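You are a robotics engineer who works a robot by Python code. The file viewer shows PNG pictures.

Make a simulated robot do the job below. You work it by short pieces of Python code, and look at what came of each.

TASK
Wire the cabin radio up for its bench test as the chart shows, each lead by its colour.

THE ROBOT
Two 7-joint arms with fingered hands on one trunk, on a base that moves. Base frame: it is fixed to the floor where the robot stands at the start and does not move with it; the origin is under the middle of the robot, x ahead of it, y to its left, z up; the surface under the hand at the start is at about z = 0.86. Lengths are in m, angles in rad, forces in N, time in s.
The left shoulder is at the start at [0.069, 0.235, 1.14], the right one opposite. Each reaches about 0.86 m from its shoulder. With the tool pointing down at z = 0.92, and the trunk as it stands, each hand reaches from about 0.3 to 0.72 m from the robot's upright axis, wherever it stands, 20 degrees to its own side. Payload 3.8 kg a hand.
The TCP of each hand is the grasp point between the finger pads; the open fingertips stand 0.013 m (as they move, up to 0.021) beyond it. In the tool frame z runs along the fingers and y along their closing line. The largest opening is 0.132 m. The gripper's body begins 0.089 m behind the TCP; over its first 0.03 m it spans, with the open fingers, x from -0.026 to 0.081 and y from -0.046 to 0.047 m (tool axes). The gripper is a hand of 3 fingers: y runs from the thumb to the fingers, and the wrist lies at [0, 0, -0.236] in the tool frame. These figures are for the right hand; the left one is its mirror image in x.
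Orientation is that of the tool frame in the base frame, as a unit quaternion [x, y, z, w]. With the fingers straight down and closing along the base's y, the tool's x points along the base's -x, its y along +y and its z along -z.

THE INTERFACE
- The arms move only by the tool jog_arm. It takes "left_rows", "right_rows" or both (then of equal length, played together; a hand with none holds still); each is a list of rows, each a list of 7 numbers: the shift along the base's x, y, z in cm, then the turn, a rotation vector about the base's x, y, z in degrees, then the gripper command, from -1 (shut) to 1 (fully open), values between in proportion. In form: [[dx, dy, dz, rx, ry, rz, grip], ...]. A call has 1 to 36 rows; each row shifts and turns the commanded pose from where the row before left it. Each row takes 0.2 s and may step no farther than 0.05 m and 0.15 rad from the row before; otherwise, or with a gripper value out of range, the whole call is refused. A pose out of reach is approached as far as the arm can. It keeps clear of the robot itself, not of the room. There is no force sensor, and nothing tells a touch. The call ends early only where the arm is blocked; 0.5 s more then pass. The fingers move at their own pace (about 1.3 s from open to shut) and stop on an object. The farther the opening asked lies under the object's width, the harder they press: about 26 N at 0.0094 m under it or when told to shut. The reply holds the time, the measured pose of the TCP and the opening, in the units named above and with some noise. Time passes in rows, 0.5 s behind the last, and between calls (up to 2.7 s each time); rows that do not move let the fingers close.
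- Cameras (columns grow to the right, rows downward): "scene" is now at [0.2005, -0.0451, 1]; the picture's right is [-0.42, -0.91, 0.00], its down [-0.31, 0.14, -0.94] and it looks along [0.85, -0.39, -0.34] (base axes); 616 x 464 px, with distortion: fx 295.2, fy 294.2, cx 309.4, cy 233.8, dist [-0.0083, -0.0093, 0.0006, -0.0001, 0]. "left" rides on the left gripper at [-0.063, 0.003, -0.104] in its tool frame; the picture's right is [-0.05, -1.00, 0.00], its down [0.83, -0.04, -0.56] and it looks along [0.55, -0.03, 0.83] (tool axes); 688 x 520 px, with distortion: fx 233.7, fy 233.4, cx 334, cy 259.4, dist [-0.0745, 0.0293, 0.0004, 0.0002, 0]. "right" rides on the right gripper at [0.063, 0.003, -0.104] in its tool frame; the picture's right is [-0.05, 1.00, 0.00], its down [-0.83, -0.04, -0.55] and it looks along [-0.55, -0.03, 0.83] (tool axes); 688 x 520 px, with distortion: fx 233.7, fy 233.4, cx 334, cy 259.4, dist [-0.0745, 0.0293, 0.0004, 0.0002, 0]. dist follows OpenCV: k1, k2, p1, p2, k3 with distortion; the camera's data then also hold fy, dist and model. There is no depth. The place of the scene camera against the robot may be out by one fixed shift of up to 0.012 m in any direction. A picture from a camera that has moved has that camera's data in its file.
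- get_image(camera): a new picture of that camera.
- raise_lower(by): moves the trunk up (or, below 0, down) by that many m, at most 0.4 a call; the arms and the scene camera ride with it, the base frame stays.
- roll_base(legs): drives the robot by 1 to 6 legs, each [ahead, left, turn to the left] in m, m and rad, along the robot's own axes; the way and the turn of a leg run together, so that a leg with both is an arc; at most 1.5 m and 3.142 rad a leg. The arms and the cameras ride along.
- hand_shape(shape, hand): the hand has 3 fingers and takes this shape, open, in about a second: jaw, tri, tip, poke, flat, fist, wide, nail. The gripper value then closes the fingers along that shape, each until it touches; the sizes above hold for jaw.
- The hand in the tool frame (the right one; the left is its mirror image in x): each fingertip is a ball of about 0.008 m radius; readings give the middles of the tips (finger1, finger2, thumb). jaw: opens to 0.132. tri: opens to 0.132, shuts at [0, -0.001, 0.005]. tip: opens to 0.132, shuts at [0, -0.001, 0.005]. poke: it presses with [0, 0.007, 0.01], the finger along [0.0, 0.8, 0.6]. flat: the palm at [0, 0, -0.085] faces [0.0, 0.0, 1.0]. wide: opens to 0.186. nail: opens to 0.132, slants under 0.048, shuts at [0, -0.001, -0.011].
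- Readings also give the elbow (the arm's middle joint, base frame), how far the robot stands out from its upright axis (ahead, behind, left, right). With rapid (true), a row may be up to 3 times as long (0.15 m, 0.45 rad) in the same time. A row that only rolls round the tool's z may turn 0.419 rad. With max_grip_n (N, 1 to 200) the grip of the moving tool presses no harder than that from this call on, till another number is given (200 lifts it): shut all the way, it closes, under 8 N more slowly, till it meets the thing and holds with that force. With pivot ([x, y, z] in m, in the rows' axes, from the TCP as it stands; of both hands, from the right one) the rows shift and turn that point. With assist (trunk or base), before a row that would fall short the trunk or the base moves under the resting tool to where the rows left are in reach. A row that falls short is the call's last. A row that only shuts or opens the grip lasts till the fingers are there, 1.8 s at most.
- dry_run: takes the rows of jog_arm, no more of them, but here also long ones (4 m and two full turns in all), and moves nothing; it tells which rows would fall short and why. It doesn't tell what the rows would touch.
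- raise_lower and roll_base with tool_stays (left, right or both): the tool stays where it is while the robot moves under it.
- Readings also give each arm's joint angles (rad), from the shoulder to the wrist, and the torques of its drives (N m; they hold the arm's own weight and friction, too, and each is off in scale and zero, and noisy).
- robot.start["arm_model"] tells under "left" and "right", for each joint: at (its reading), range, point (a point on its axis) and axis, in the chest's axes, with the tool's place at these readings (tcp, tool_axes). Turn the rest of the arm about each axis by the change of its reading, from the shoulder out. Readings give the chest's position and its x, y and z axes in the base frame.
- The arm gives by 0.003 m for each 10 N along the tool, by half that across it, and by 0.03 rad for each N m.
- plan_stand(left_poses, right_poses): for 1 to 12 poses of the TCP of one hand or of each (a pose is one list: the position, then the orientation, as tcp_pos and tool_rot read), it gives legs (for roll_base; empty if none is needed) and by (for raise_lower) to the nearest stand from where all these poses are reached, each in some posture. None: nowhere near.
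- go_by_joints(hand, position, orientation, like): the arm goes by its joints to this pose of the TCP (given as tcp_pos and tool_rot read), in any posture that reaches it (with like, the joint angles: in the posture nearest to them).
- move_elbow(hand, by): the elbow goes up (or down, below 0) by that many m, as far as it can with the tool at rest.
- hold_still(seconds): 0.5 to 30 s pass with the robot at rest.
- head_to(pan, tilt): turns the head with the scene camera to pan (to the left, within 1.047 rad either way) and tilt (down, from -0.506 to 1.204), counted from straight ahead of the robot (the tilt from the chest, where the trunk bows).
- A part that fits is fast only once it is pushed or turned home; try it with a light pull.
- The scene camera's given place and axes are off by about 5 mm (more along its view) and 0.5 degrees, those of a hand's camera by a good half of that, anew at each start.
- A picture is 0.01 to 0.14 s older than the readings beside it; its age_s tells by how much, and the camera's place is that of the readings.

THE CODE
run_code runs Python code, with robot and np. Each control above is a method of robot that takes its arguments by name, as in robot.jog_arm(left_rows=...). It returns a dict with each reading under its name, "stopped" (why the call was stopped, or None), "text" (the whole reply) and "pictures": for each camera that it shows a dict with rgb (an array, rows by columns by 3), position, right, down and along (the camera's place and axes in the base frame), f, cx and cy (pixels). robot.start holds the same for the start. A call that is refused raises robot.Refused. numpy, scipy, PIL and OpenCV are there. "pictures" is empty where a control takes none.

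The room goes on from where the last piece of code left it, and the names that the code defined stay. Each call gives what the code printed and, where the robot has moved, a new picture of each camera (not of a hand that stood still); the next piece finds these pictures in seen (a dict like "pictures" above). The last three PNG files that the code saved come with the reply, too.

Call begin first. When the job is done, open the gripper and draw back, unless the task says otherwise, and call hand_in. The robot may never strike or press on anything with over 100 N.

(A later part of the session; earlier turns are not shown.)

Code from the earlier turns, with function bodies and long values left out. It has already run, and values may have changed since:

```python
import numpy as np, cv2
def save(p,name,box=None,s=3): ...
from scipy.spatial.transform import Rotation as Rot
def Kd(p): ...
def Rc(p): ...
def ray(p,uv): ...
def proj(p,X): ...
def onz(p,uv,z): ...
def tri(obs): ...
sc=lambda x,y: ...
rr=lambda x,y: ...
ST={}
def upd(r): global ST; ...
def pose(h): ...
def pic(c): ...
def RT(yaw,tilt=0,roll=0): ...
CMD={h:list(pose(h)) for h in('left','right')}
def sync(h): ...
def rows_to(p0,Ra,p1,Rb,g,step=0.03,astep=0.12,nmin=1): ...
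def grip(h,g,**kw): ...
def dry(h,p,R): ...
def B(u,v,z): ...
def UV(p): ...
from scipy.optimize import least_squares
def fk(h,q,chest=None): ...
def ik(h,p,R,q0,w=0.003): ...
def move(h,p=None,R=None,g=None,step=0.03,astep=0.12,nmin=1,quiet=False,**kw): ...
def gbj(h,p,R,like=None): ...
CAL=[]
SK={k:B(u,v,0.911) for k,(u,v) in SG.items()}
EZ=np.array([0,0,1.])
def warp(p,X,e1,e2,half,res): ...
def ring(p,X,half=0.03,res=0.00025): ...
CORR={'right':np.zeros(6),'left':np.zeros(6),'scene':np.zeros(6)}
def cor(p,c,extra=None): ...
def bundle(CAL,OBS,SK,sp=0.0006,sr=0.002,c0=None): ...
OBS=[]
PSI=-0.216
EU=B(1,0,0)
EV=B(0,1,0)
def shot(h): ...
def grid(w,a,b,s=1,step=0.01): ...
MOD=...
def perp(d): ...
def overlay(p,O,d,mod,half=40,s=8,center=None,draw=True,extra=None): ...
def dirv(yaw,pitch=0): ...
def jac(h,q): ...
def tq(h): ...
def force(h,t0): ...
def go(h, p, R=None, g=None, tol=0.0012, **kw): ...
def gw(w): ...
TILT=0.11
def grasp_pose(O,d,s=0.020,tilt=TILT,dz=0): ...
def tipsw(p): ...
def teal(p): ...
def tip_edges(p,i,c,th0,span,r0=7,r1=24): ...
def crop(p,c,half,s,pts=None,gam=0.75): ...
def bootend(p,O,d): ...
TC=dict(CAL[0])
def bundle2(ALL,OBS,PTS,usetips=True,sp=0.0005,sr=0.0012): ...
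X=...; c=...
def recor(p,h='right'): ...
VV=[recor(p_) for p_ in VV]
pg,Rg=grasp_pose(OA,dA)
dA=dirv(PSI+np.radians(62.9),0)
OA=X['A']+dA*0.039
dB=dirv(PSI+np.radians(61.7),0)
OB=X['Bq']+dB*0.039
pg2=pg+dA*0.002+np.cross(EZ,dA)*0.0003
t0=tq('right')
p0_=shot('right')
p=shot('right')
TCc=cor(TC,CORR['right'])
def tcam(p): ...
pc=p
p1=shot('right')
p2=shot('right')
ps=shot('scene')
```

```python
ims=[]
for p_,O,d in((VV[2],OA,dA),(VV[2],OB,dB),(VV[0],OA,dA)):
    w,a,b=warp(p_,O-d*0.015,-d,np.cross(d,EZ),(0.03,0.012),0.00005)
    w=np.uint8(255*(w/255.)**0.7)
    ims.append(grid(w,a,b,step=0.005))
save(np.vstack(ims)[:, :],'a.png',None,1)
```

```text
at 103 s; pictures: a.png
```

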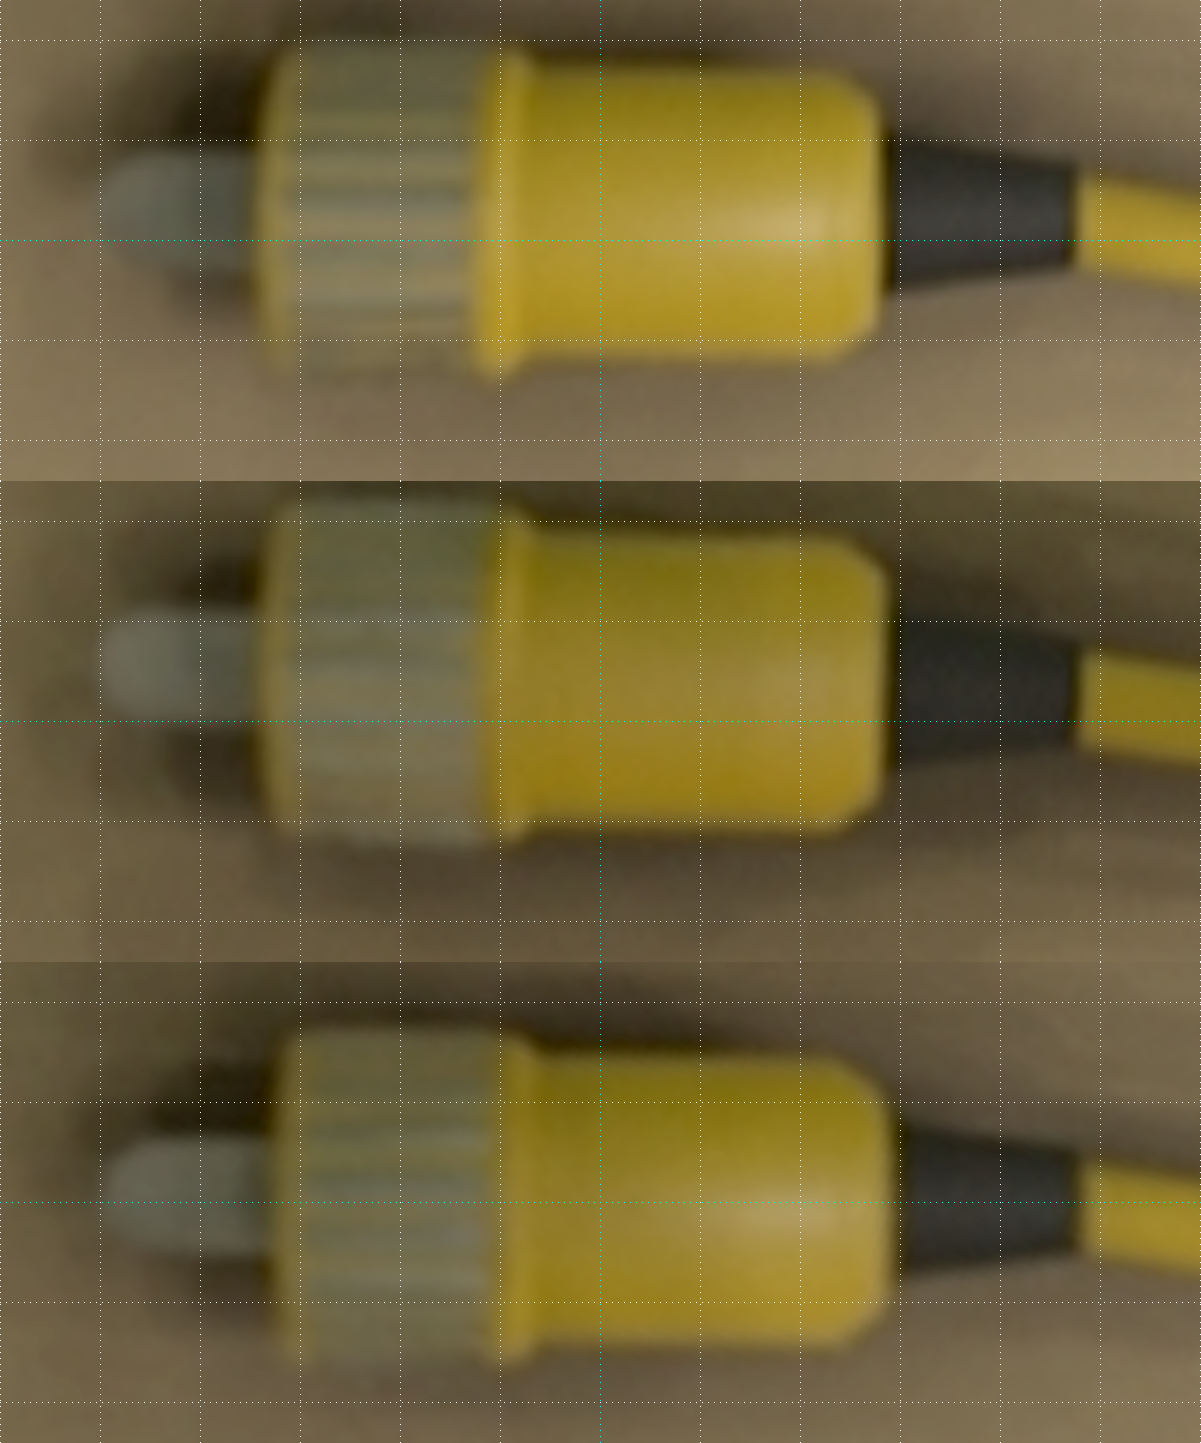

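```python
MOD['y']=[(-0.009,0.0005),(-0.0082,0.002),(-0.006,0.003),(0,0.003),(0,0.0075),(0.001,0.00825),(0.0102,0.00825),(0.012,0.008),(0.0123,0.0071),(0.028,0.0071),(0.030,0.0053),(0.030,0.0039),(0.040,0.0027)]
def overlay(p,O,d,mod,half=40,s=8,center=None,draw=True,extra=None,gam=0.75):
    c=proj(p,O-d*0.012) if center is None else center
    x0,y0=int(c[0])-half,int(c[1])-half
    M=np.array([[s,0,-(x0-0.5)*s-0.5],[0,s,-(y0-0.5)*s-0.5]],float)
    im=cv2.warpAffine(np.ascontiguousarray(p['rgb']),M,(2*half*s,2*half*s),flags=cv2.INTER_CUBIC)
    im=np.uint8(255*(im/255.)**gam)
    f=lambda X:(np.atleast_2d(proj(p,X))@M[:,:2].T+M[:,2])
    if draw:
        e1,e2=perp(d); th=np.linspace(0,2*np.pi,49)
        mask=np.zeros(im.shape[:2],np.uint8)
        nrm=np.outer(np.cos(th),e1)+np.outer(np.sin(th),e2)
        circ=[f(O-d*a+r*nrm) for a,r in mod]
        for a,b in zip(circ[:-1],circ[1:]): cv2.fillConvexPoly(mask,cv2.convexHull(np.int32(np.round(np.r_[a,b]))),255)
        cs,_=cv2.findContours(mask,cv2.RETR_EXTERNAL,cv2.CHAIN_APPROX_NONE)
        for cc in cs:
            for q in cc[::4,0]: im[q[1]:q[1]+2,q[0]:q[0]+2]=(0,255,255)
        vis=nrm@(p['position']-O)>0
        for i in (6,len(mod)-2,len(mod)-1):
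            for q in circ[i][vis][::2]: cv2.circle(im,tuple(int(v) for v in np.round(q)),1,(255,0,255),-1)
    if extra is not None:
        for q in f(extra): cv2.circle(im,tuple(int(v) for v in np.round(q)),2,(0,255,0),-1)
    return im
upd(robot.hold_still(seconds=4)); print(ST['right_width'],ST['right_fingertips'])
p3=shot('right')
move('right',B(0.60,-0.13,0.985),RT(PSI+2.1,TILT),astep=0.1); print(ST['right_joint angles'])
upd(robot.head_to(pan=-0.1,tilt=0.1))
p4=shot('right'); ps=shot('scene'); print(UV(ps['position']))
save(np.hstack([crop(p3,(330,240),50,5),crop(p4,(330,240),50,5),crop(ps,proj(ps,p4['tcp'])+[-10,0],50,5)]),'b.png',None,1)
```

```text
0.0082 [[0.012, 0.0109, 0.0053], [-0.0125, 0.0119, 0.0044], [0.0007, -0.0105, 0.0034]]
right UV [ 0.5976 -0.1312  0.9833] err mm [-2.4 -1.2 -1.7] deg [ 0.05 -0.08  0.05] w 0.0082
[2.126, 0.935, -1.477, 1.937, 1.937, -1.349, -2.244]
[ 0.3991 -0.1061  1.032 ]
at 112 s; pictures: scene, right, b.png
```

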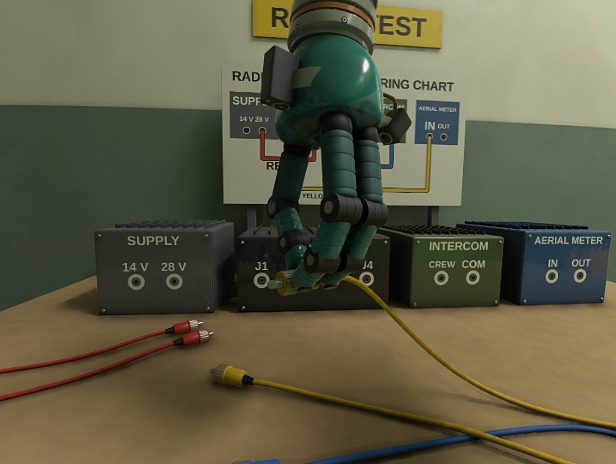

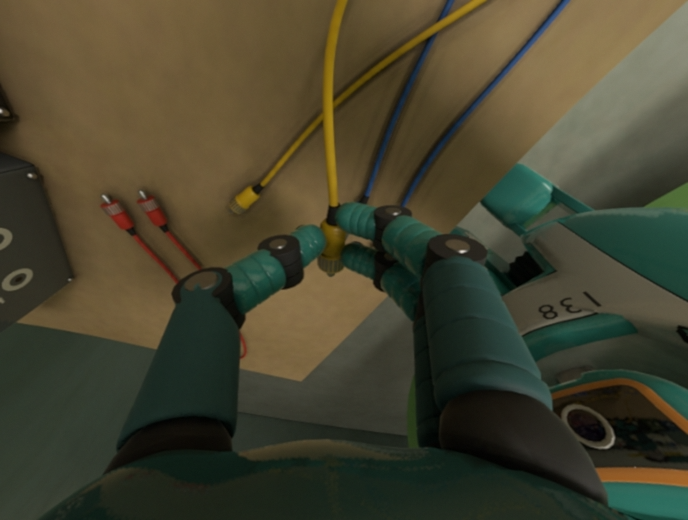

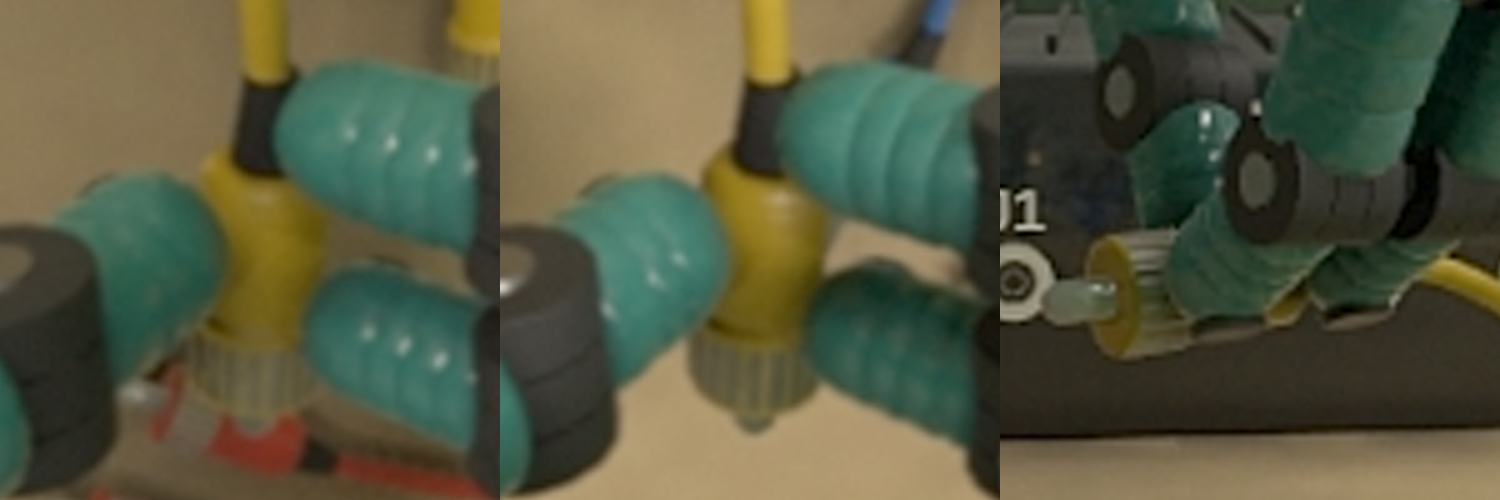

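```python
HV=[(p4,ps)]
for (u,v,z,yaw) in [(0.57,-0.16,1.01,1.65),(0.56,-0.07,1.0,2.2),(0.68,-0.2,0.99,1.65),(0.77,-0.16,0.95,1.9),(0.66,-0.25,0.97,2.2)]:
    move('right',B(u,v,z),RT(PSI+yaw,TILT),astep=0.1)
    HV.append((shot('right'),shot('scene')))
def toolpose(p):
    # tool pose from the camera data and the TCP reading together
    R=Rot.from_matrix(Rc(p)@Rc(TCc).T); R=Rot.concatenate([R,p['R']]).mean()
    return (0.5*(p['position']-R.apply(TCc['position']))+0.5*p['tcp']),R
Ot=np.array([-0.0215,-0.002,0.009]); dt=np.array([-1,-0.08,0.11]);dt/=np.linalg.norm(dt)
# scene: sockets first
SO=[]
for i,(pr,ps) in enumerate(HV):
    for k,Xk in SK.items():
        o=ring(ps,Xk,half=0.04)
        if o is not None and o[3]<0.0004: SO.append((i,k,o[0]))
print(len(SO),[(i,k) for i,k,_ in SO])
def r_(c): return np.r_[np.concatenate([(proj(cor(HV[i][1]['raw'],c),SK[k])-uv)/0.2 for i,k,uv in SO]),c/[.008,.008,.008,.009,.009,.009]]
s=least_squares(r_,np.zeros(6),x_scale=0.001,loss='soft_l1'); print(s.x,np.sqrt(np.mean(s.fun**2))*0.2); CORR['scene']=s.x
HV=[(a,recor(b,'scene')) for a,b in HV]
ims=[];CT=[]
for pr,ps in HV:
    t,R=toolpose(pr); c_=proj(ps,t+R.apply(Ot)); CT.append(np.floor(c_))
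    ims.append(crop(ps,c_,24,10))
save(np.vstack([np.hstack(ims[:3]),np.hstack(ims[3:])]),'a.png',None,1)
save(np.hstack([overlay(tcam(HV[i][0]),Ot,dt,MOD['y'],45,8,center=(330,240)) for i in (0,5)]),'b.png',None,1)
```

```text
right UV [ 0.5701 -0.1617  1.0098] err mm [ 0.1 -1.7 -0.2] deg [-0.01  0.27 -0.02] w 0.0082
right UV [ 0.5598 -0.0708  0.9986] err mm [-0.2 -0.8 -1.4] deg [-0.08  0.16 -0.12] w 0.0082
right UV [ 0.6784 -0.2013  0.989 ] err mm [-1.6 -1.3 -1. ] deg [ 0.16  0.3  -0.11] w 0.0082
right UV [ 0.7692 -0.1611  0.9489] err mm [-0.8 -1.1 -1.1] deg [-0.15  0.35 -0.13] w 0.0082
right UV [ 0.6587 -0.2527  0.9717] err mm [-1.3 -2.7  1.7] deg [-0.32 -0.11 -0.38] w 0.0082
49 [(0, '14'), (0, '28'), (0, 'J1'), (0, 'CREW'), (0, 'COM'), (0, 'IN'), (0, 'OUT'), (1, '14'), (1, '28'), (1, 'J1'), (1, 'J2'), (1, 'J3'), (1, 'J4'), (1, 'COM'), (1, 'IN'), (1, 'OUT'), (2, '14'), (2, 'J3'), (2, 'J4'), (2, 'CREW'), (2, 'COM'), (2, 'IN'), (2, 'OUT'), (3, '14'), (3, '28'), (3, 'J1'), (3, 'J2'), (3, 'J3'), (3, 'J4'), (3, 'CREW'), (3, 'COM'), (3, 'IN'), (3, 'OUT'), (4, '14'), (4, '28'), (4, 'J1'), (4, 'CREW'), (4, 'COM'), (4, 'IN'), (4, 'OUT'), (5, '14'), (5, '28'), (5, 'J1'), (5, 'J2'), (5, 'J3'), (5, 'J4'), (5, 'COM'), (5, 'IN'), (5, 'OUT')]
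[ 0.009   0.0008 -0.0075 -0.0022  0.0009 -0.0095] 0.11804908210873631
at 120 s; pictures: scene, right, a.png, b.png
```

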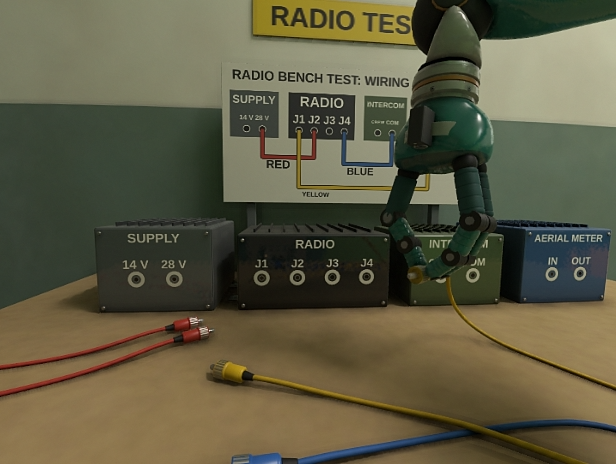

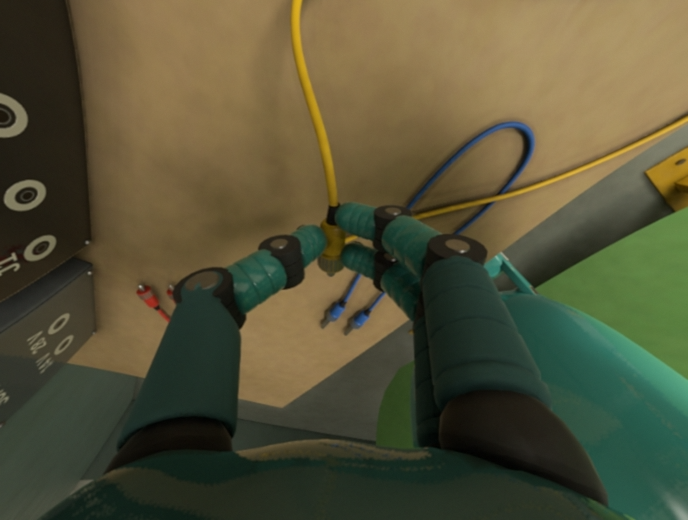

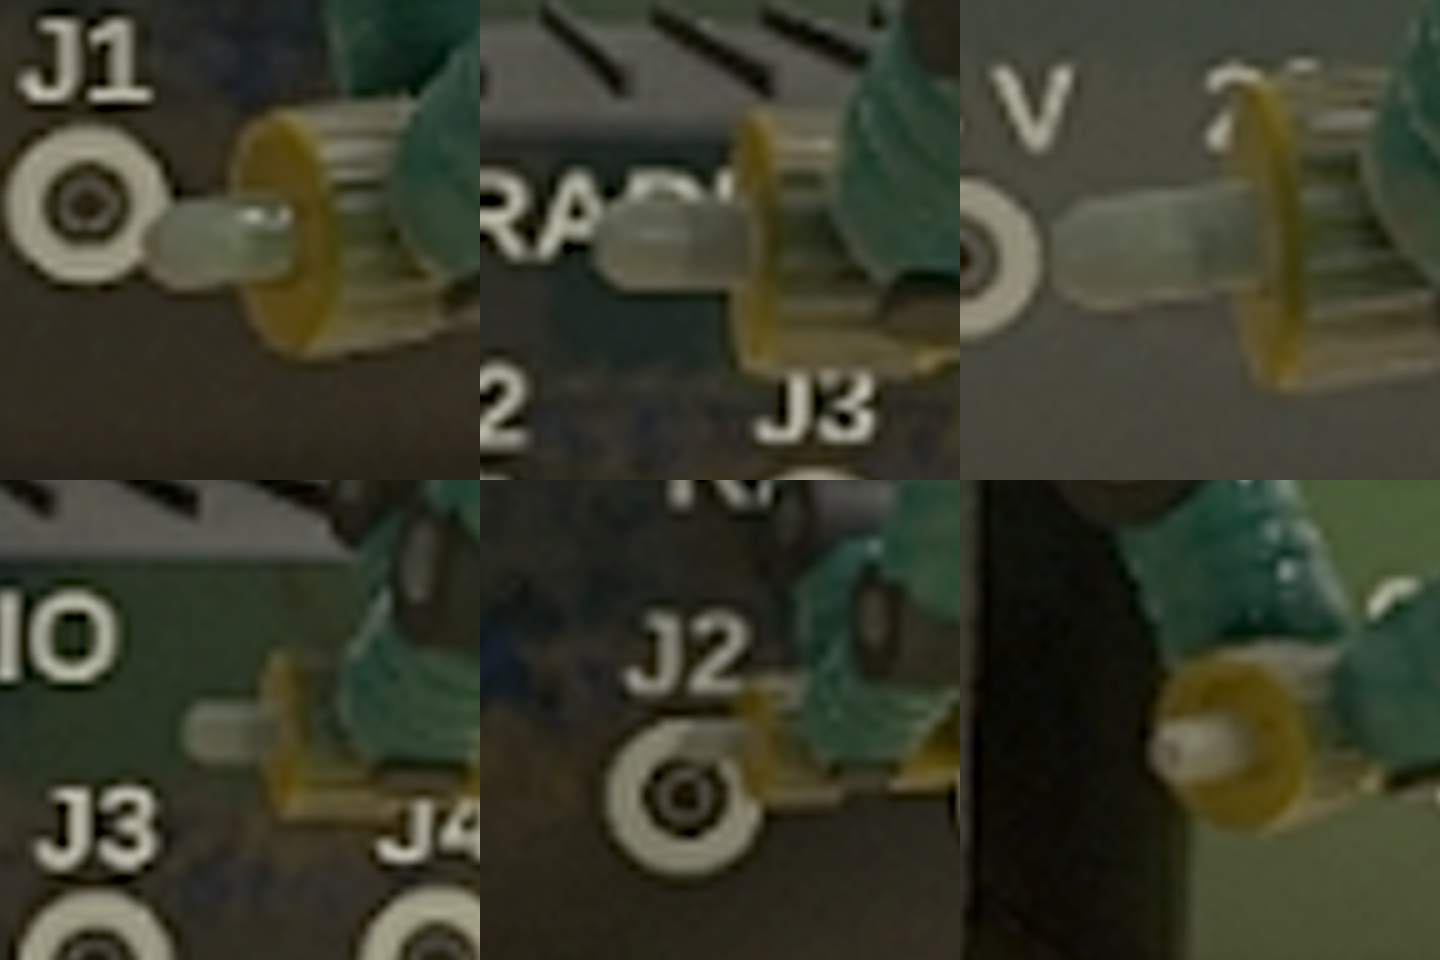

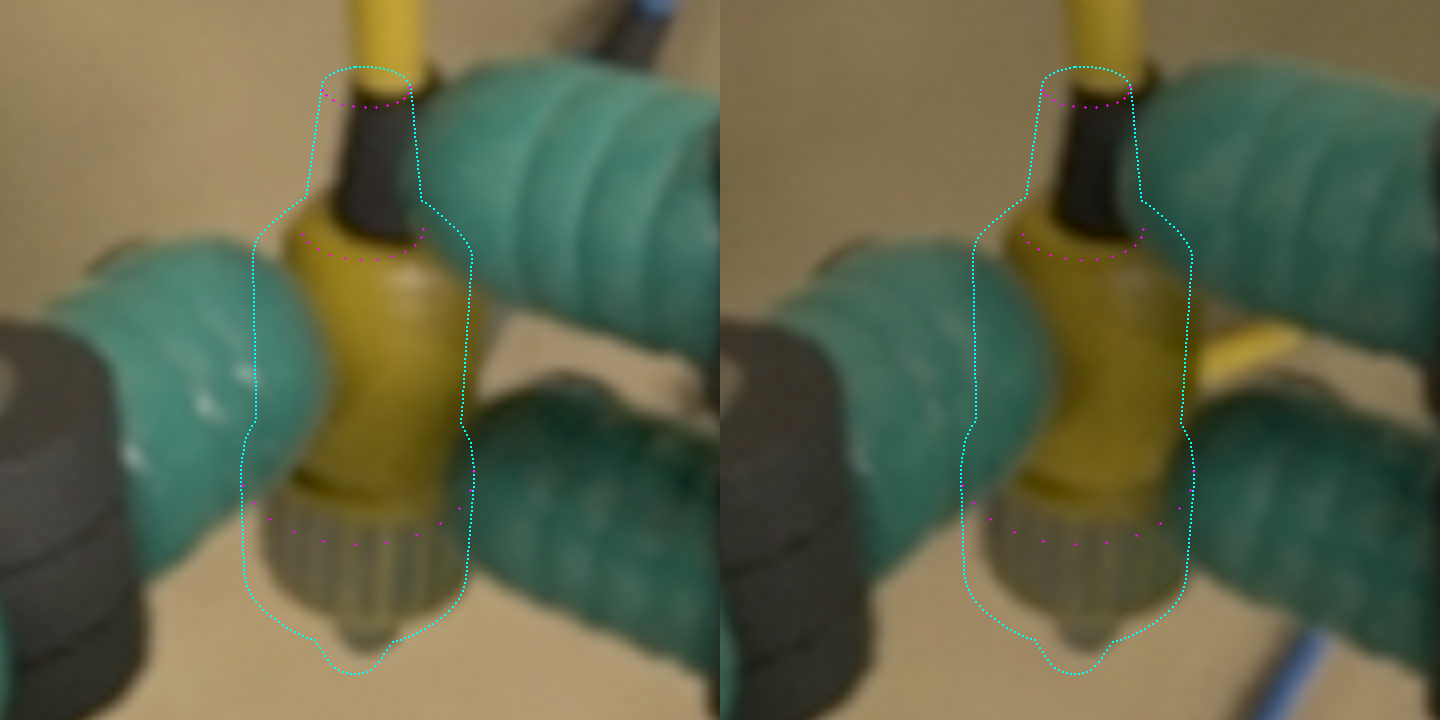

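```python
pk=[((283,234),(191,246)),((273,242),(164,247)),((304,234),(145,255)),((277,255),(214,253)),((275,267),(221,265)),((269,261),(222,269))]
def toppt(cam,O,d,s,r):
    X=O-d*s; n=cam['position']-X; n=n-d*(n@d); return X+r*n/np.linalg.norm(n)
def dfrom(a): 
    d=np.array([-1,a[0],a[1]]); return d/np.linalg.norm(d)
rp=lambda x,y:np.array([330+(x-363.5)/8,240+(y-363.5)/8])
RF=[(-0.006,0,rp(368,615)),(0.040,0.00225,rp(389,94)),(0.0102,0.00825,rp(370,519))]
TP=[toolpose(a) for a,b in HV]
def r_(x):
    c=x[:6];O=x[6:9];d=dfrom(x[9:11]);E=x[11:].reshape(-1,3)
    r=[(proj(cor(HV[i][1]['raw'],c),SK[k])-uv)/0.3 for i,k,uv in SO]
    for i,(f_,b_) in enumerate(pk):
        cam=cor(HV[i][1]['raw'],c); t,R=TP[i]
        for s_,l in((0.0003,f_),(-0.006,b_)):
            r.append((proj(cam,t+E[i]+R.apply(O-d*s_))-(CT[i]+(np.array(l)-244.5)/10))/0.3)
    for s_,rad,uv in RF: r.append((proj(TCc,toppt(TCc,O,d,s_,rad))-uv)/0.4)
    return np.r_[np.concatenate(r),c/[.008,.008,.008,.009,.009,.009],E.ravel()/0.0005]
s=least_squares(r_,np.r_[CORR['scene'],Ot,-0.08,0.11,np.zeros(18)],x_scale=0.001,loss='soft_l1',f_scale=2)
sd=np.sqrt(np.diag(np.linalg.inv(s.jac.T@s.jac)))
print(s.x[:11],sd[:11]); print(s.x[11:].reshape(-1,3)); print(np.round(s.fun[2*len(SO):2*len(SO)+30],1))
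CORR['scene']=s.x[:6]; Ot=s.x[6:9]; dt=dfrom(s.x[9:11])
HV=[(a,recor(b,'scene')) for a,b in HV]
ims=[overlay(ps,TP[i][0]+TP[i][1].apply(Ot),TP[i][1].apply(dt),MOD['y'],48,5) for i,(pr,ps) in enumerate(HV[:5])]
ims.append(overlay(tcam(HV[0][0]),Ot,dt,MOD['y'],48,5))
save(np.vstack([np.hstack(ims[:3]),np.hstack(ims[3:])]),'a.png',None,1)
```

```text
[ 0.0087  0.0038 -0.0079  0.0044  0.0015 -0.009  -0.0205 -0.0008  0.0103
 -0.0905  0.1387] [0.0004 0.0009 0.0002 0.002  0.0006 0.0003 0.0003 0.0002 0.0005 0.0064
 0.0126]
[[ 0.0001 -0.0003  0.0007]
 [-0.      0.0001 -0.0002]
 [-0.0001  0.      0.0002]
 [-0.0003 -0.0007 -0.0001]
 [-0.0002 -0.0004 -0.0006]
 [ 0.      0.0001 -0.0004]]
[-1.2 -0.1  0.8  0.6 -1.1  0.3  1.2 -0.4 -4.3  0.1  3.7  0.  -0.5 -0.7
 -0.3  0.6 -1.6 -1.7  0.7  0.5 -0.7 -0.8  0.9  0.3 -0.2 -1.2  0.3 -1.6
  0.3  2.2]
at 120 s; pictures: a.png
```

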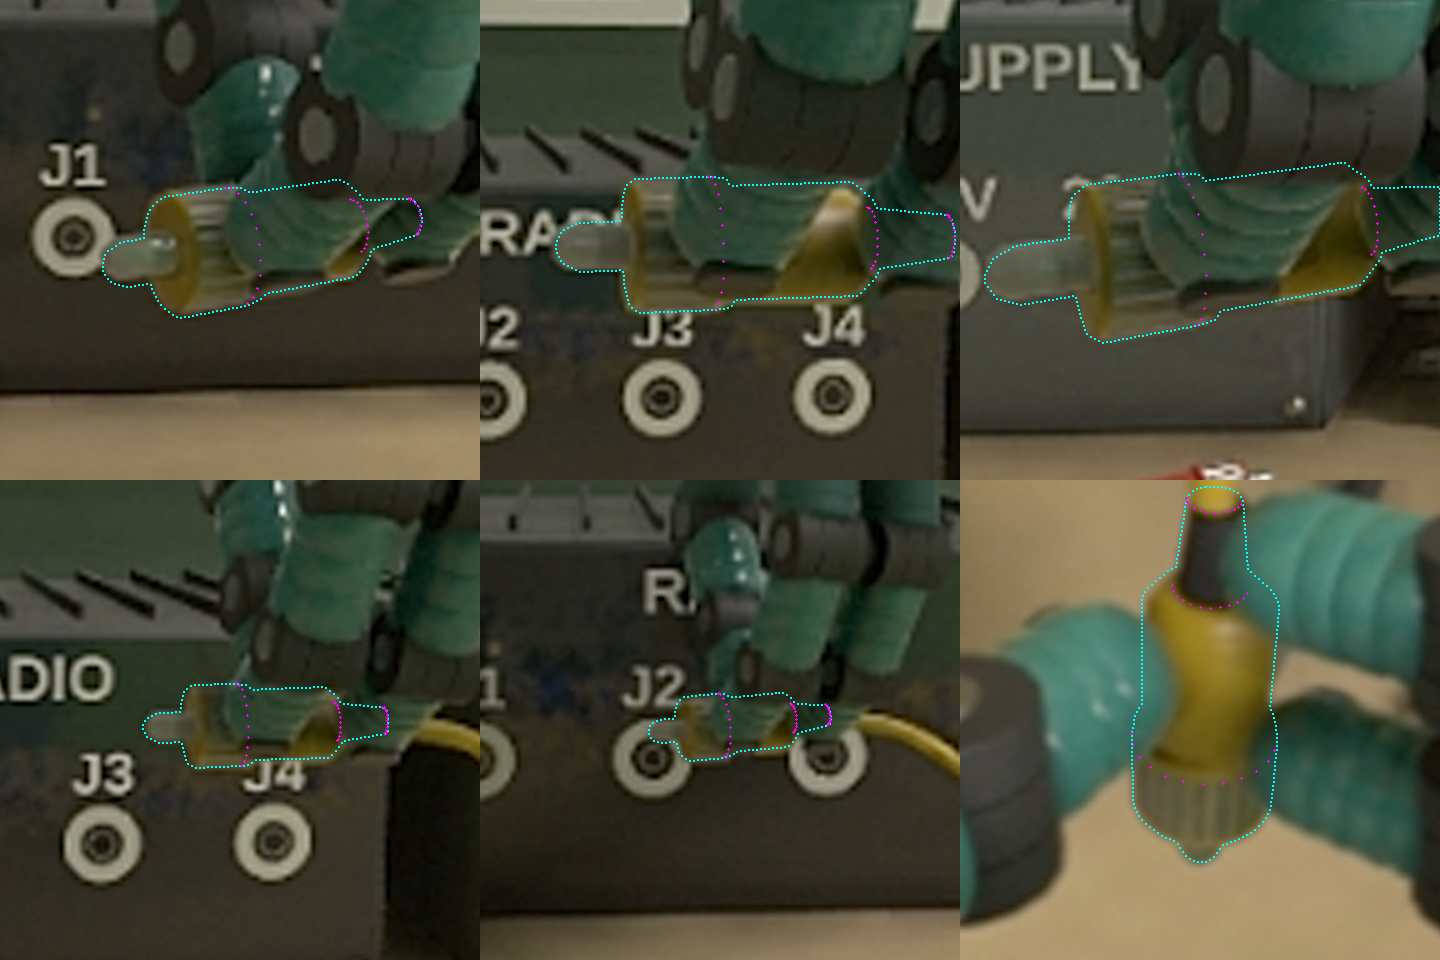

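```python
dt=dfrom([-0.09,0.122]); Ot=np.array([-0.0205,-0.0008,0.0101])
def Rins(dt):
    # tool turn that lays the plug's axis along EU, closing line level
    y=np.array([0,1.,0]); y=y-dt*(y@dt); y/=np.linalg.norm(y)
    return Rot.from_matrix(np.array([EU,EV,EZ]).T@np.array([dt,y,np.cross(dt,y)]))
def ppose(k,gap,Ot,dt,dv=0,dz=0):
    R=Rins(dt); return SK[k]-EU*gap+EV*dv+EZ*dz-R.apply(Ot),R
p_,R_=ppose('IN',0.10,Ot,dt,dz=0.04)
print(dry('right',p_,R_))
move('right',B(0.68,-0.36,0.965),RT(PSI+0.9,TILT),astep=0.1)
move('right',p_,R_,astep=0.1,step=0.025)
p_,R_=ppose('IN',0.035,Ot,dt)
go('right',p_,R_,step=0.015); print(ST['right_joint angles'])
p=shot('right'); ps=shot('scene'); t,R=toolpose(p)
def circ(X,r): 
    th=np.linspace(0,2*np.pi,24,endpoint=False); return X+r*(np.outer(np.cos(th),EV)+np.outer(np.sin(th),EZ))
save(np.hstack([overlay(p,t+R.apply(Ot),R.apply(dt),MOD['y'],70,5,center=(332,270),extra=circ(SK['IN'],0.0124)),overlay(ps,t+R.apply(Ot),R.apply(dt),MOD['y'],50,7,extra=circ(SK['IN'],0.0124))]),'a.png',None,1)
```

```text
every row is in reach
right fingertips at the last pose, as now bent (base frame): [[0.571, -0.703, 0.953], [0.595, -0.705, 0.956], [0.58, -0.725, 0.957]]
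right UV [ 0.6787 -0.3617  0.9655] err mm [-1.3 -1.7  0.5] deg [-0.09  0.04  0.15] w 0.0078
right UV [ 0.72   -0.5733  0.9593] err mm [-0.6 -0.7 -1.1] deg [ 0.11  0.08 -0.3 ] w 0.0078
right UV [ 0.786  -0.5734  0.9198] err mm [ 0.4 -0.8 -0.6] deg [-0.02  0.06 -0.08] w 0.0078
[1.861, 1.396, -1.7, 1.14, 1.906, -1.26, -1.555]
at 127 s; pictures: scene, right, a.png
```

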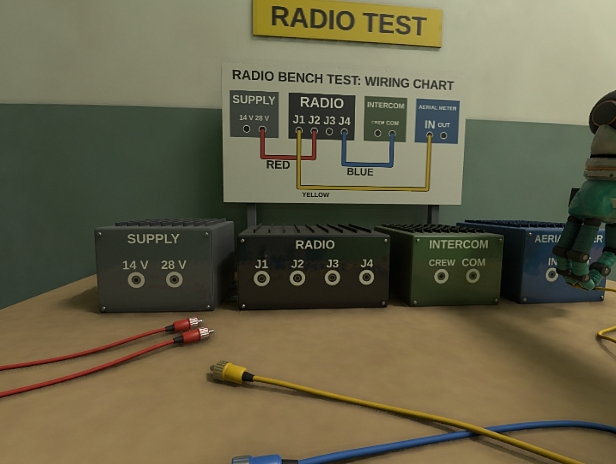

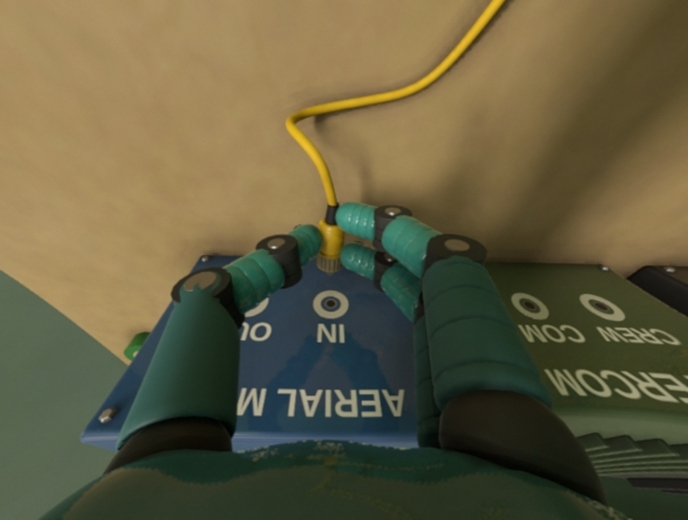

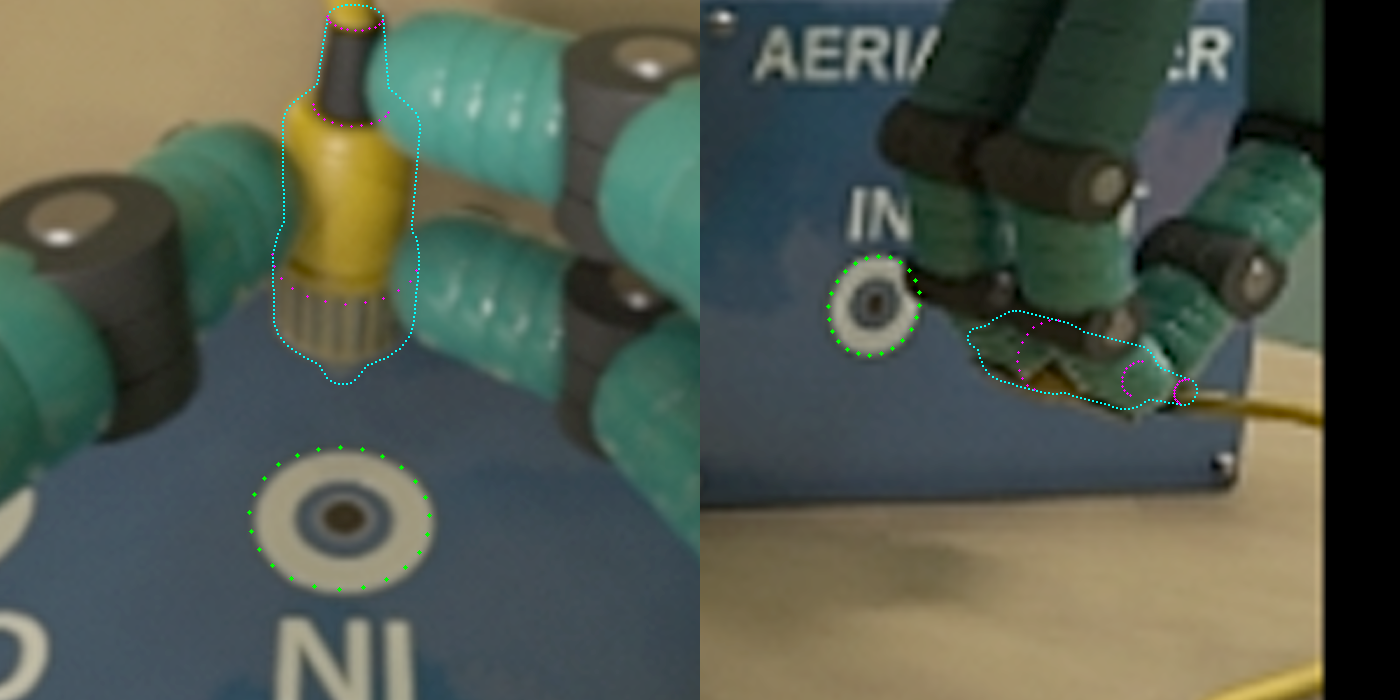

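```python
def rel(p,k,u=None):
    # socket centre found in this picture, in the tool frame (depth from the face plane)
    t,R=toolpose(p); cam=dict(TCc); cam['rgb']=p['rgb']
    cam['position']=t+R.apply(TCc['position']); cam['right'],cam['down'],cam['along']=(R.as_matrix()@Rc(TCc)).T
    o=ring(cam,SK[k]); return o,cam,t,R
obs=[]
for i,k,uv in SO:
    if k=='IN': obs.append((HV[i][1],uv))
obs+= [(cor(CAL[i],CORR['right']),uv) for i,k,uv in OBS if k=='IN']
o=ring(p,SK['IN']); obs.append((p,o[0])); print(UV(o[1]),o[2:])
Xi,e=tri(obs); print(UV(Xi),np.round(e,4))
for k in('COM','J4','J1','28'):
    ob=[(HV[i][1],uv) for i,kk,uv in SO if kk==k]+[(cor(CAL[i],CORR['right']),uv) for i,kk,uv in OBS if kk==k]
    print(k,UV(tri(ob)[0]),UV(SK[k]))
save(np.hstack([overlay(tcam(q),Ot,dt,MOD['y'],45,8,center=(330,240)) for q in (HV[0][0],p)]),'b.png',None,1)
```

```text
[ 0.8422 -0.5708  0.9137] (np.float64(0.012215959629105036), np.float64(5.958005428027084e-05), 0.9453681707382202)
[ 0.8416 -0.571   0.9133] [0.0001 0.0001 0.0002 0.0002 0.0003 0.0001 0.0002 0.0006 0.0008 0.0007]
COM [ 0.8417 -0.4262  0.9134] [ 0.8409 -0.4259  0.9137]
J4 [ 0.8411 -0.246   0.9135] [ 0.8406 -0.2459  0.9138]
J1 [ 0.8403 -0.0809  0.9138] [ 0.8405 -0.081   0.9137]
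28 [0.8404 0.0493 0.9137] [0.8407 0.0494 0.9134]
at 127 s; pictures: b.png
```

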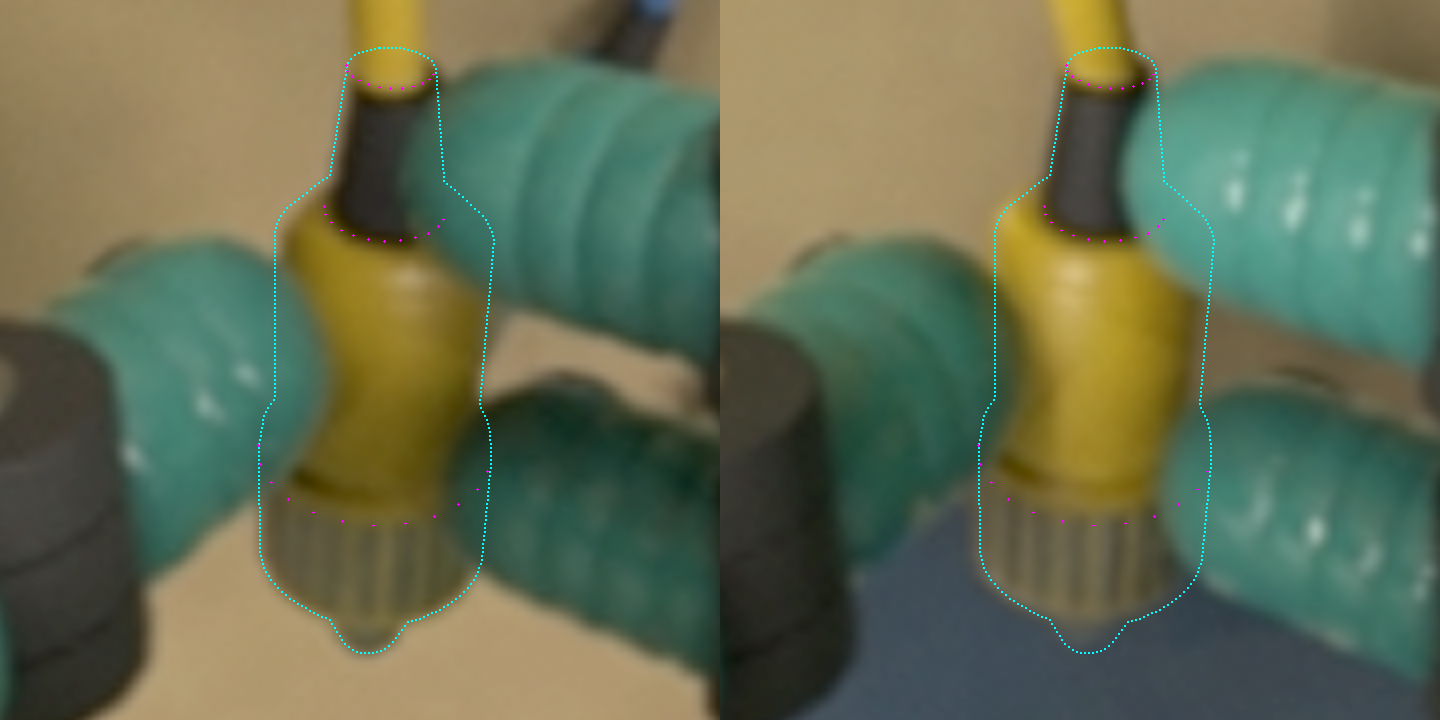

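```python
SK['IN']=B(0.8416,-0.571,0.9135); SK['COM']=B(0.8413,-0.426,0.9136); SK['J4']=B(0.8408,-0.2459,0.9137)
Ot=np.array([-0.0205,-0.0011,0.0105])
def measure(k,verbose=True):
    p=shot('right'); o,cam,t,R=rel(p,k)
    O=t+R.apply(Ot); d=R.apply(dt)
    if o is None:
        print('no ring; by readings',np.round(UV(SK[k]-O)*1000,1)); return None,p
    e=UV(o[1]-O)
    if verbose: print('socket - plug front (u,v,z) mm',np.round(e*1000,1),'by readings',np.round(UV(SK[k]-O)*1000,1),'axis',UV(d),'r',round(o[2],4),'w',ST['right_width'])
    return e,p
def jog(du=0,dv=0,dz=0,h='right',**kw): return move(h,CMD[h][0]+B(du,dv,dz),quiet=True,**kw)
e,p=measure('IN')
jog(e[0]-0.027,e[1],e[2]); e,p=measure('IN')
jog(e[0]-0.022,e[1]*0.7,e[2]*0.7); e,p=measure('IN')
def showins(k,p,name='a.png',mod='y'):
    ps=shot('scene'); t,R=toolpose(p)
    save(np.hstack([overlay(tcam(p),Ot,dt,MOD[mod],55,7,center=(330,260)),crop(ps,proj(ps,SK[k]-EU*0.015),35,11)]),name,None,1)
showins('IN',p)
```

```text
socket - plug front (u,v,z) mm [33.8  1.   2.9] by readings [33.8  1.1  2.1] axis [ 1.     -0.0022 -0.0004] r 0.0122 w 0.0078
socket - plug front (u,v,z) mm [26.1 -0.7 -0.6] by readings [26.1 -0.5 -1.1] axis [ 1.     -0.003  -0.0006] r 0.0121 w 0.0078
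socket - plug front (u,v,z) mm [22.5 -0.   0.6] by readings [22.5 -0.2 -0.8] axis [ 1.     -0.0023 -0.0001] r 0.0121 w 0.0078
at 128 s; pictures: scene, right, a.png
```

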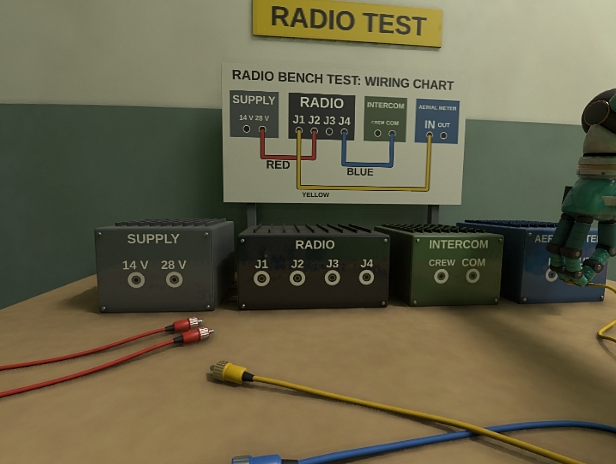

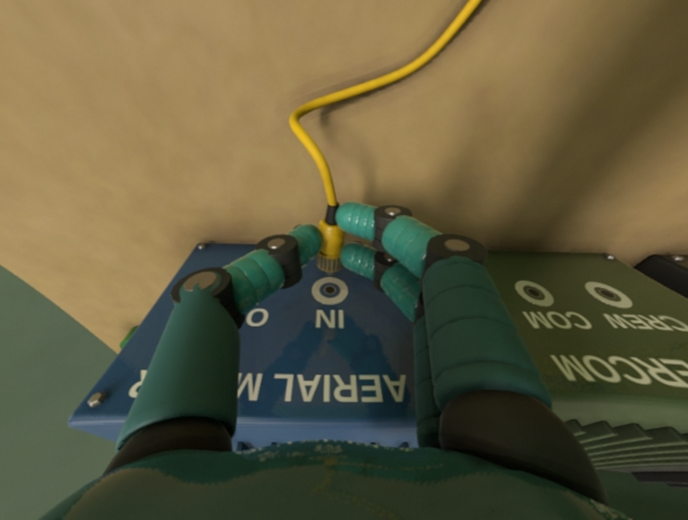

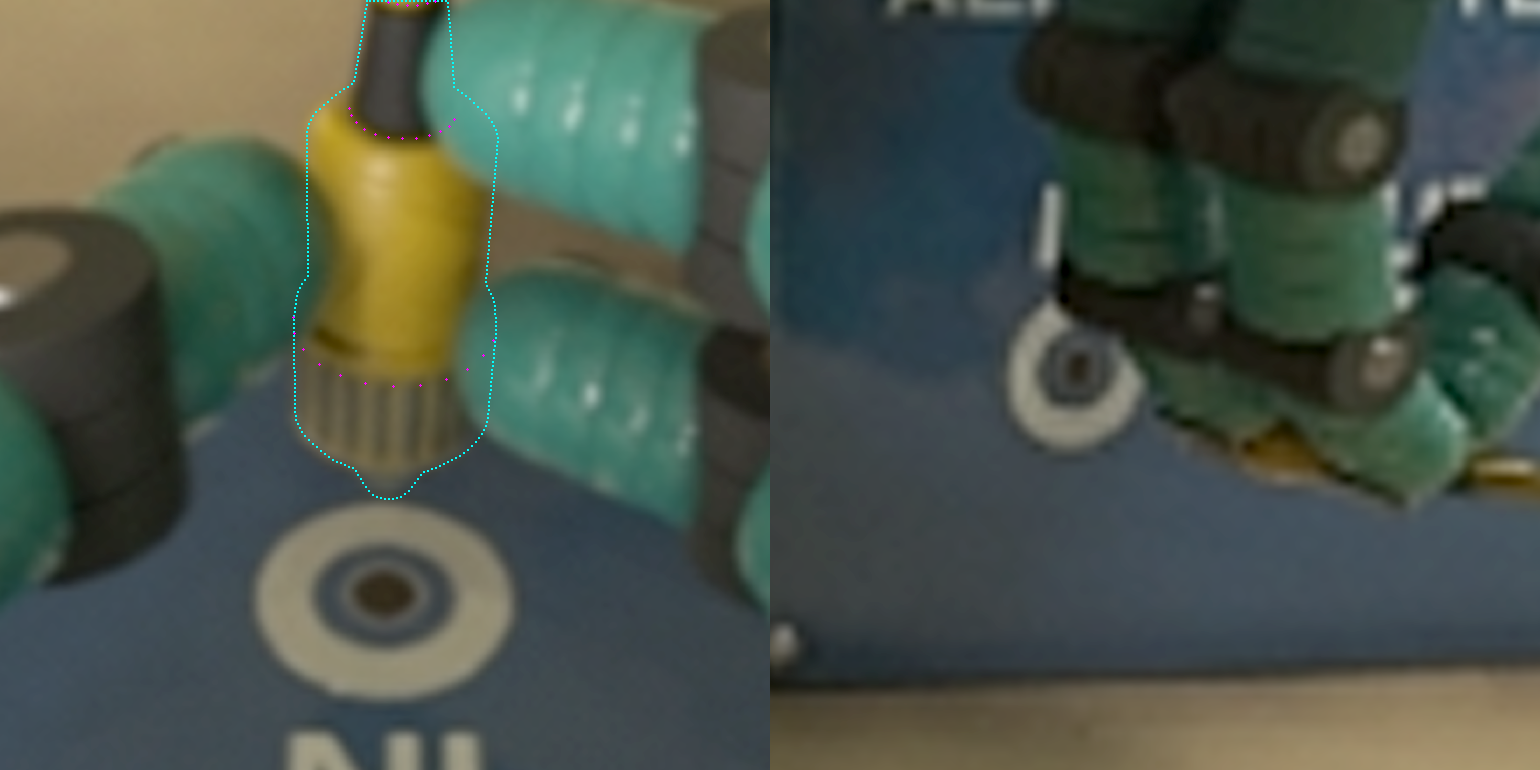

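```python
def gapnow(k,p):
    t,R=toolpose(p); return UV(SK[k]-(t+R.apply(Ot)))
def push(k,steps,t0,fmax=12):
    out=[]
    for s_ in steps:
        jog(s_); p=shot('right'); F=force('right',t0)
        g_=gapnow(k,p); gc=UV(SK[k]-(CMD['right'][0]+CMD['right'][1].apply(Ot)))
        print('cmd gap %.1f'%(gc[0]*1000),'meas',np.round(g_*1000,1),'F',np.round(F,1),'w',ST['right_width'])
        out.append(p)
        if np.linalg.norm(F)>fmax: break
    return out
def strip(ps,name='a.png',c=(330,255),half=45,s=4,n=4):
    ims=[crop(q,c,half,s) for q in ps]
    while len(ims)%n: ims.append(np.zeros_like(ims[0]))
    save(np.vstack([np.hstack(ims[i:i+n]) for i in range(0,len(ims),n)]),name,None,1)
jog(0.005); jog(0.003); t0=tq('right')
out=push('IN',[0.002]*7,t0,8); strip(out)
```

```text
cmd gap 13.5 meas [13.3 -0.5 -0.9] F [-0.1  0.2 -0.3] w 0.0078
cmd gap 11.5 meas [10.1  0.4 -1.8] F [ 0.1 -0.  -0.2] w 0.0078
cmd gap 9.5 meas [ 9.3 -0.  -0.9] F [-0.7  0.2  0.2] w 0.0079
cmd gap 7.5 meas [ 8.2 -1.5 -0. ] F [-1.9  0.3  0.1] w 0.0079
cmd gap 5.5 meas [ 5.9  0.6 -0.4] F [-4.1  0.5  0.4] w 0.0079
cmd gap 3.5 meas [ 5.3 -0.2 -0.6] F [-5.9  0.4  0.6] w 0.0061
cmd gap 1.5 meas [ 3.6 -0.  -1.2] F [-8.3  0.6  0.7] w 0.0061
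at 133 s; pictures: scene, right, a.png
```

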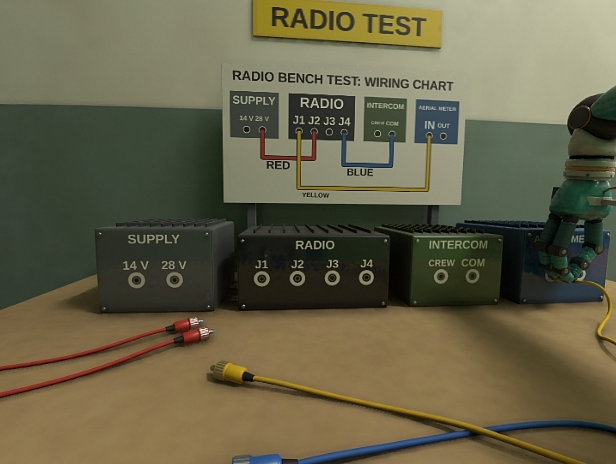

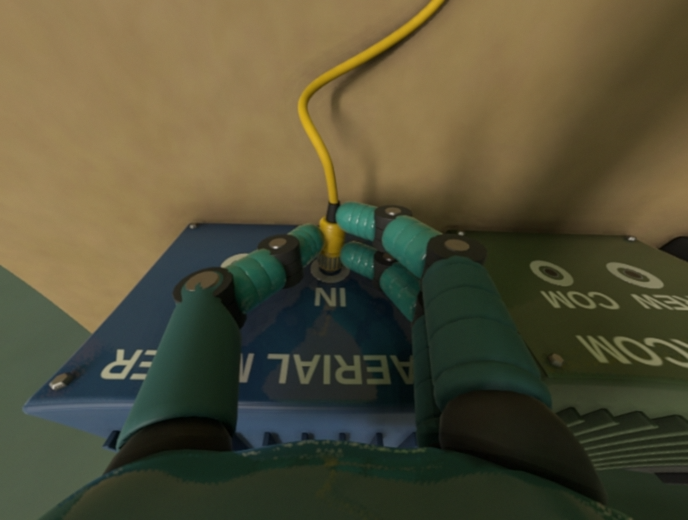

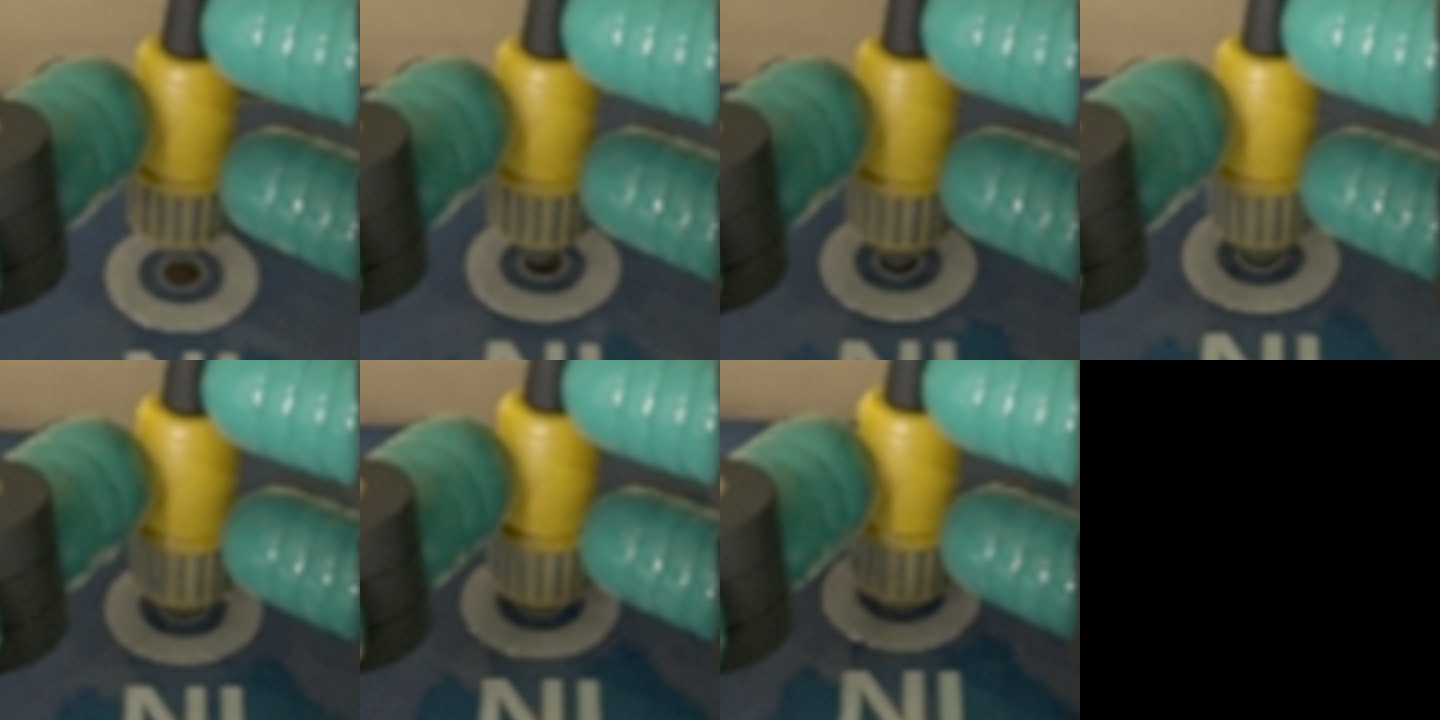

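```python
print(ST['right_fingertips'])
out2=push('IN',[0.0015]*6,t0,16); strip(out[-2:]+out2); print(ST['right_fingertips'])
```

```text
[[0.012, 0.0109, 0.0053], [-0.0118, 0.0131, 0.0063], [-0.0005, -0.0115, 0.0041]]
cmd gap -0.0 meas [ 4.3  0.8 -1.6] F [-9.1  0.9  1.3] w 0.0061
cmd gap -1.5 meas [ 2.2  0.4 -2.2] F [-11.8   1.6   1.8] w 0.0062
cmd gap -3.0 meas [ 2.  -0.3 -1.3] F [-13.4   1.5   1.9] w 0.0063
cmd gap -4.5 meas [-2.  -1.1 -0.6] F [-10.5   1.3   2.1] w 0.0068
cmd gap -6.0 meas [-2.4 -0.8 -0.7] F [-12.3   1.2   2.5] w 0.0068
cmd gap -7.5 meas [-2.6  0.5 -1.1] F [-15.2   1.5   2.5] w 0.0068
[[0.0121, 0.0118, 0.0045], [-0.0117, 0.0113, 0.0051], [-0.0005, -0.0115, 0.0041]]
at 136 s; pictures: scene, right, a.png
```

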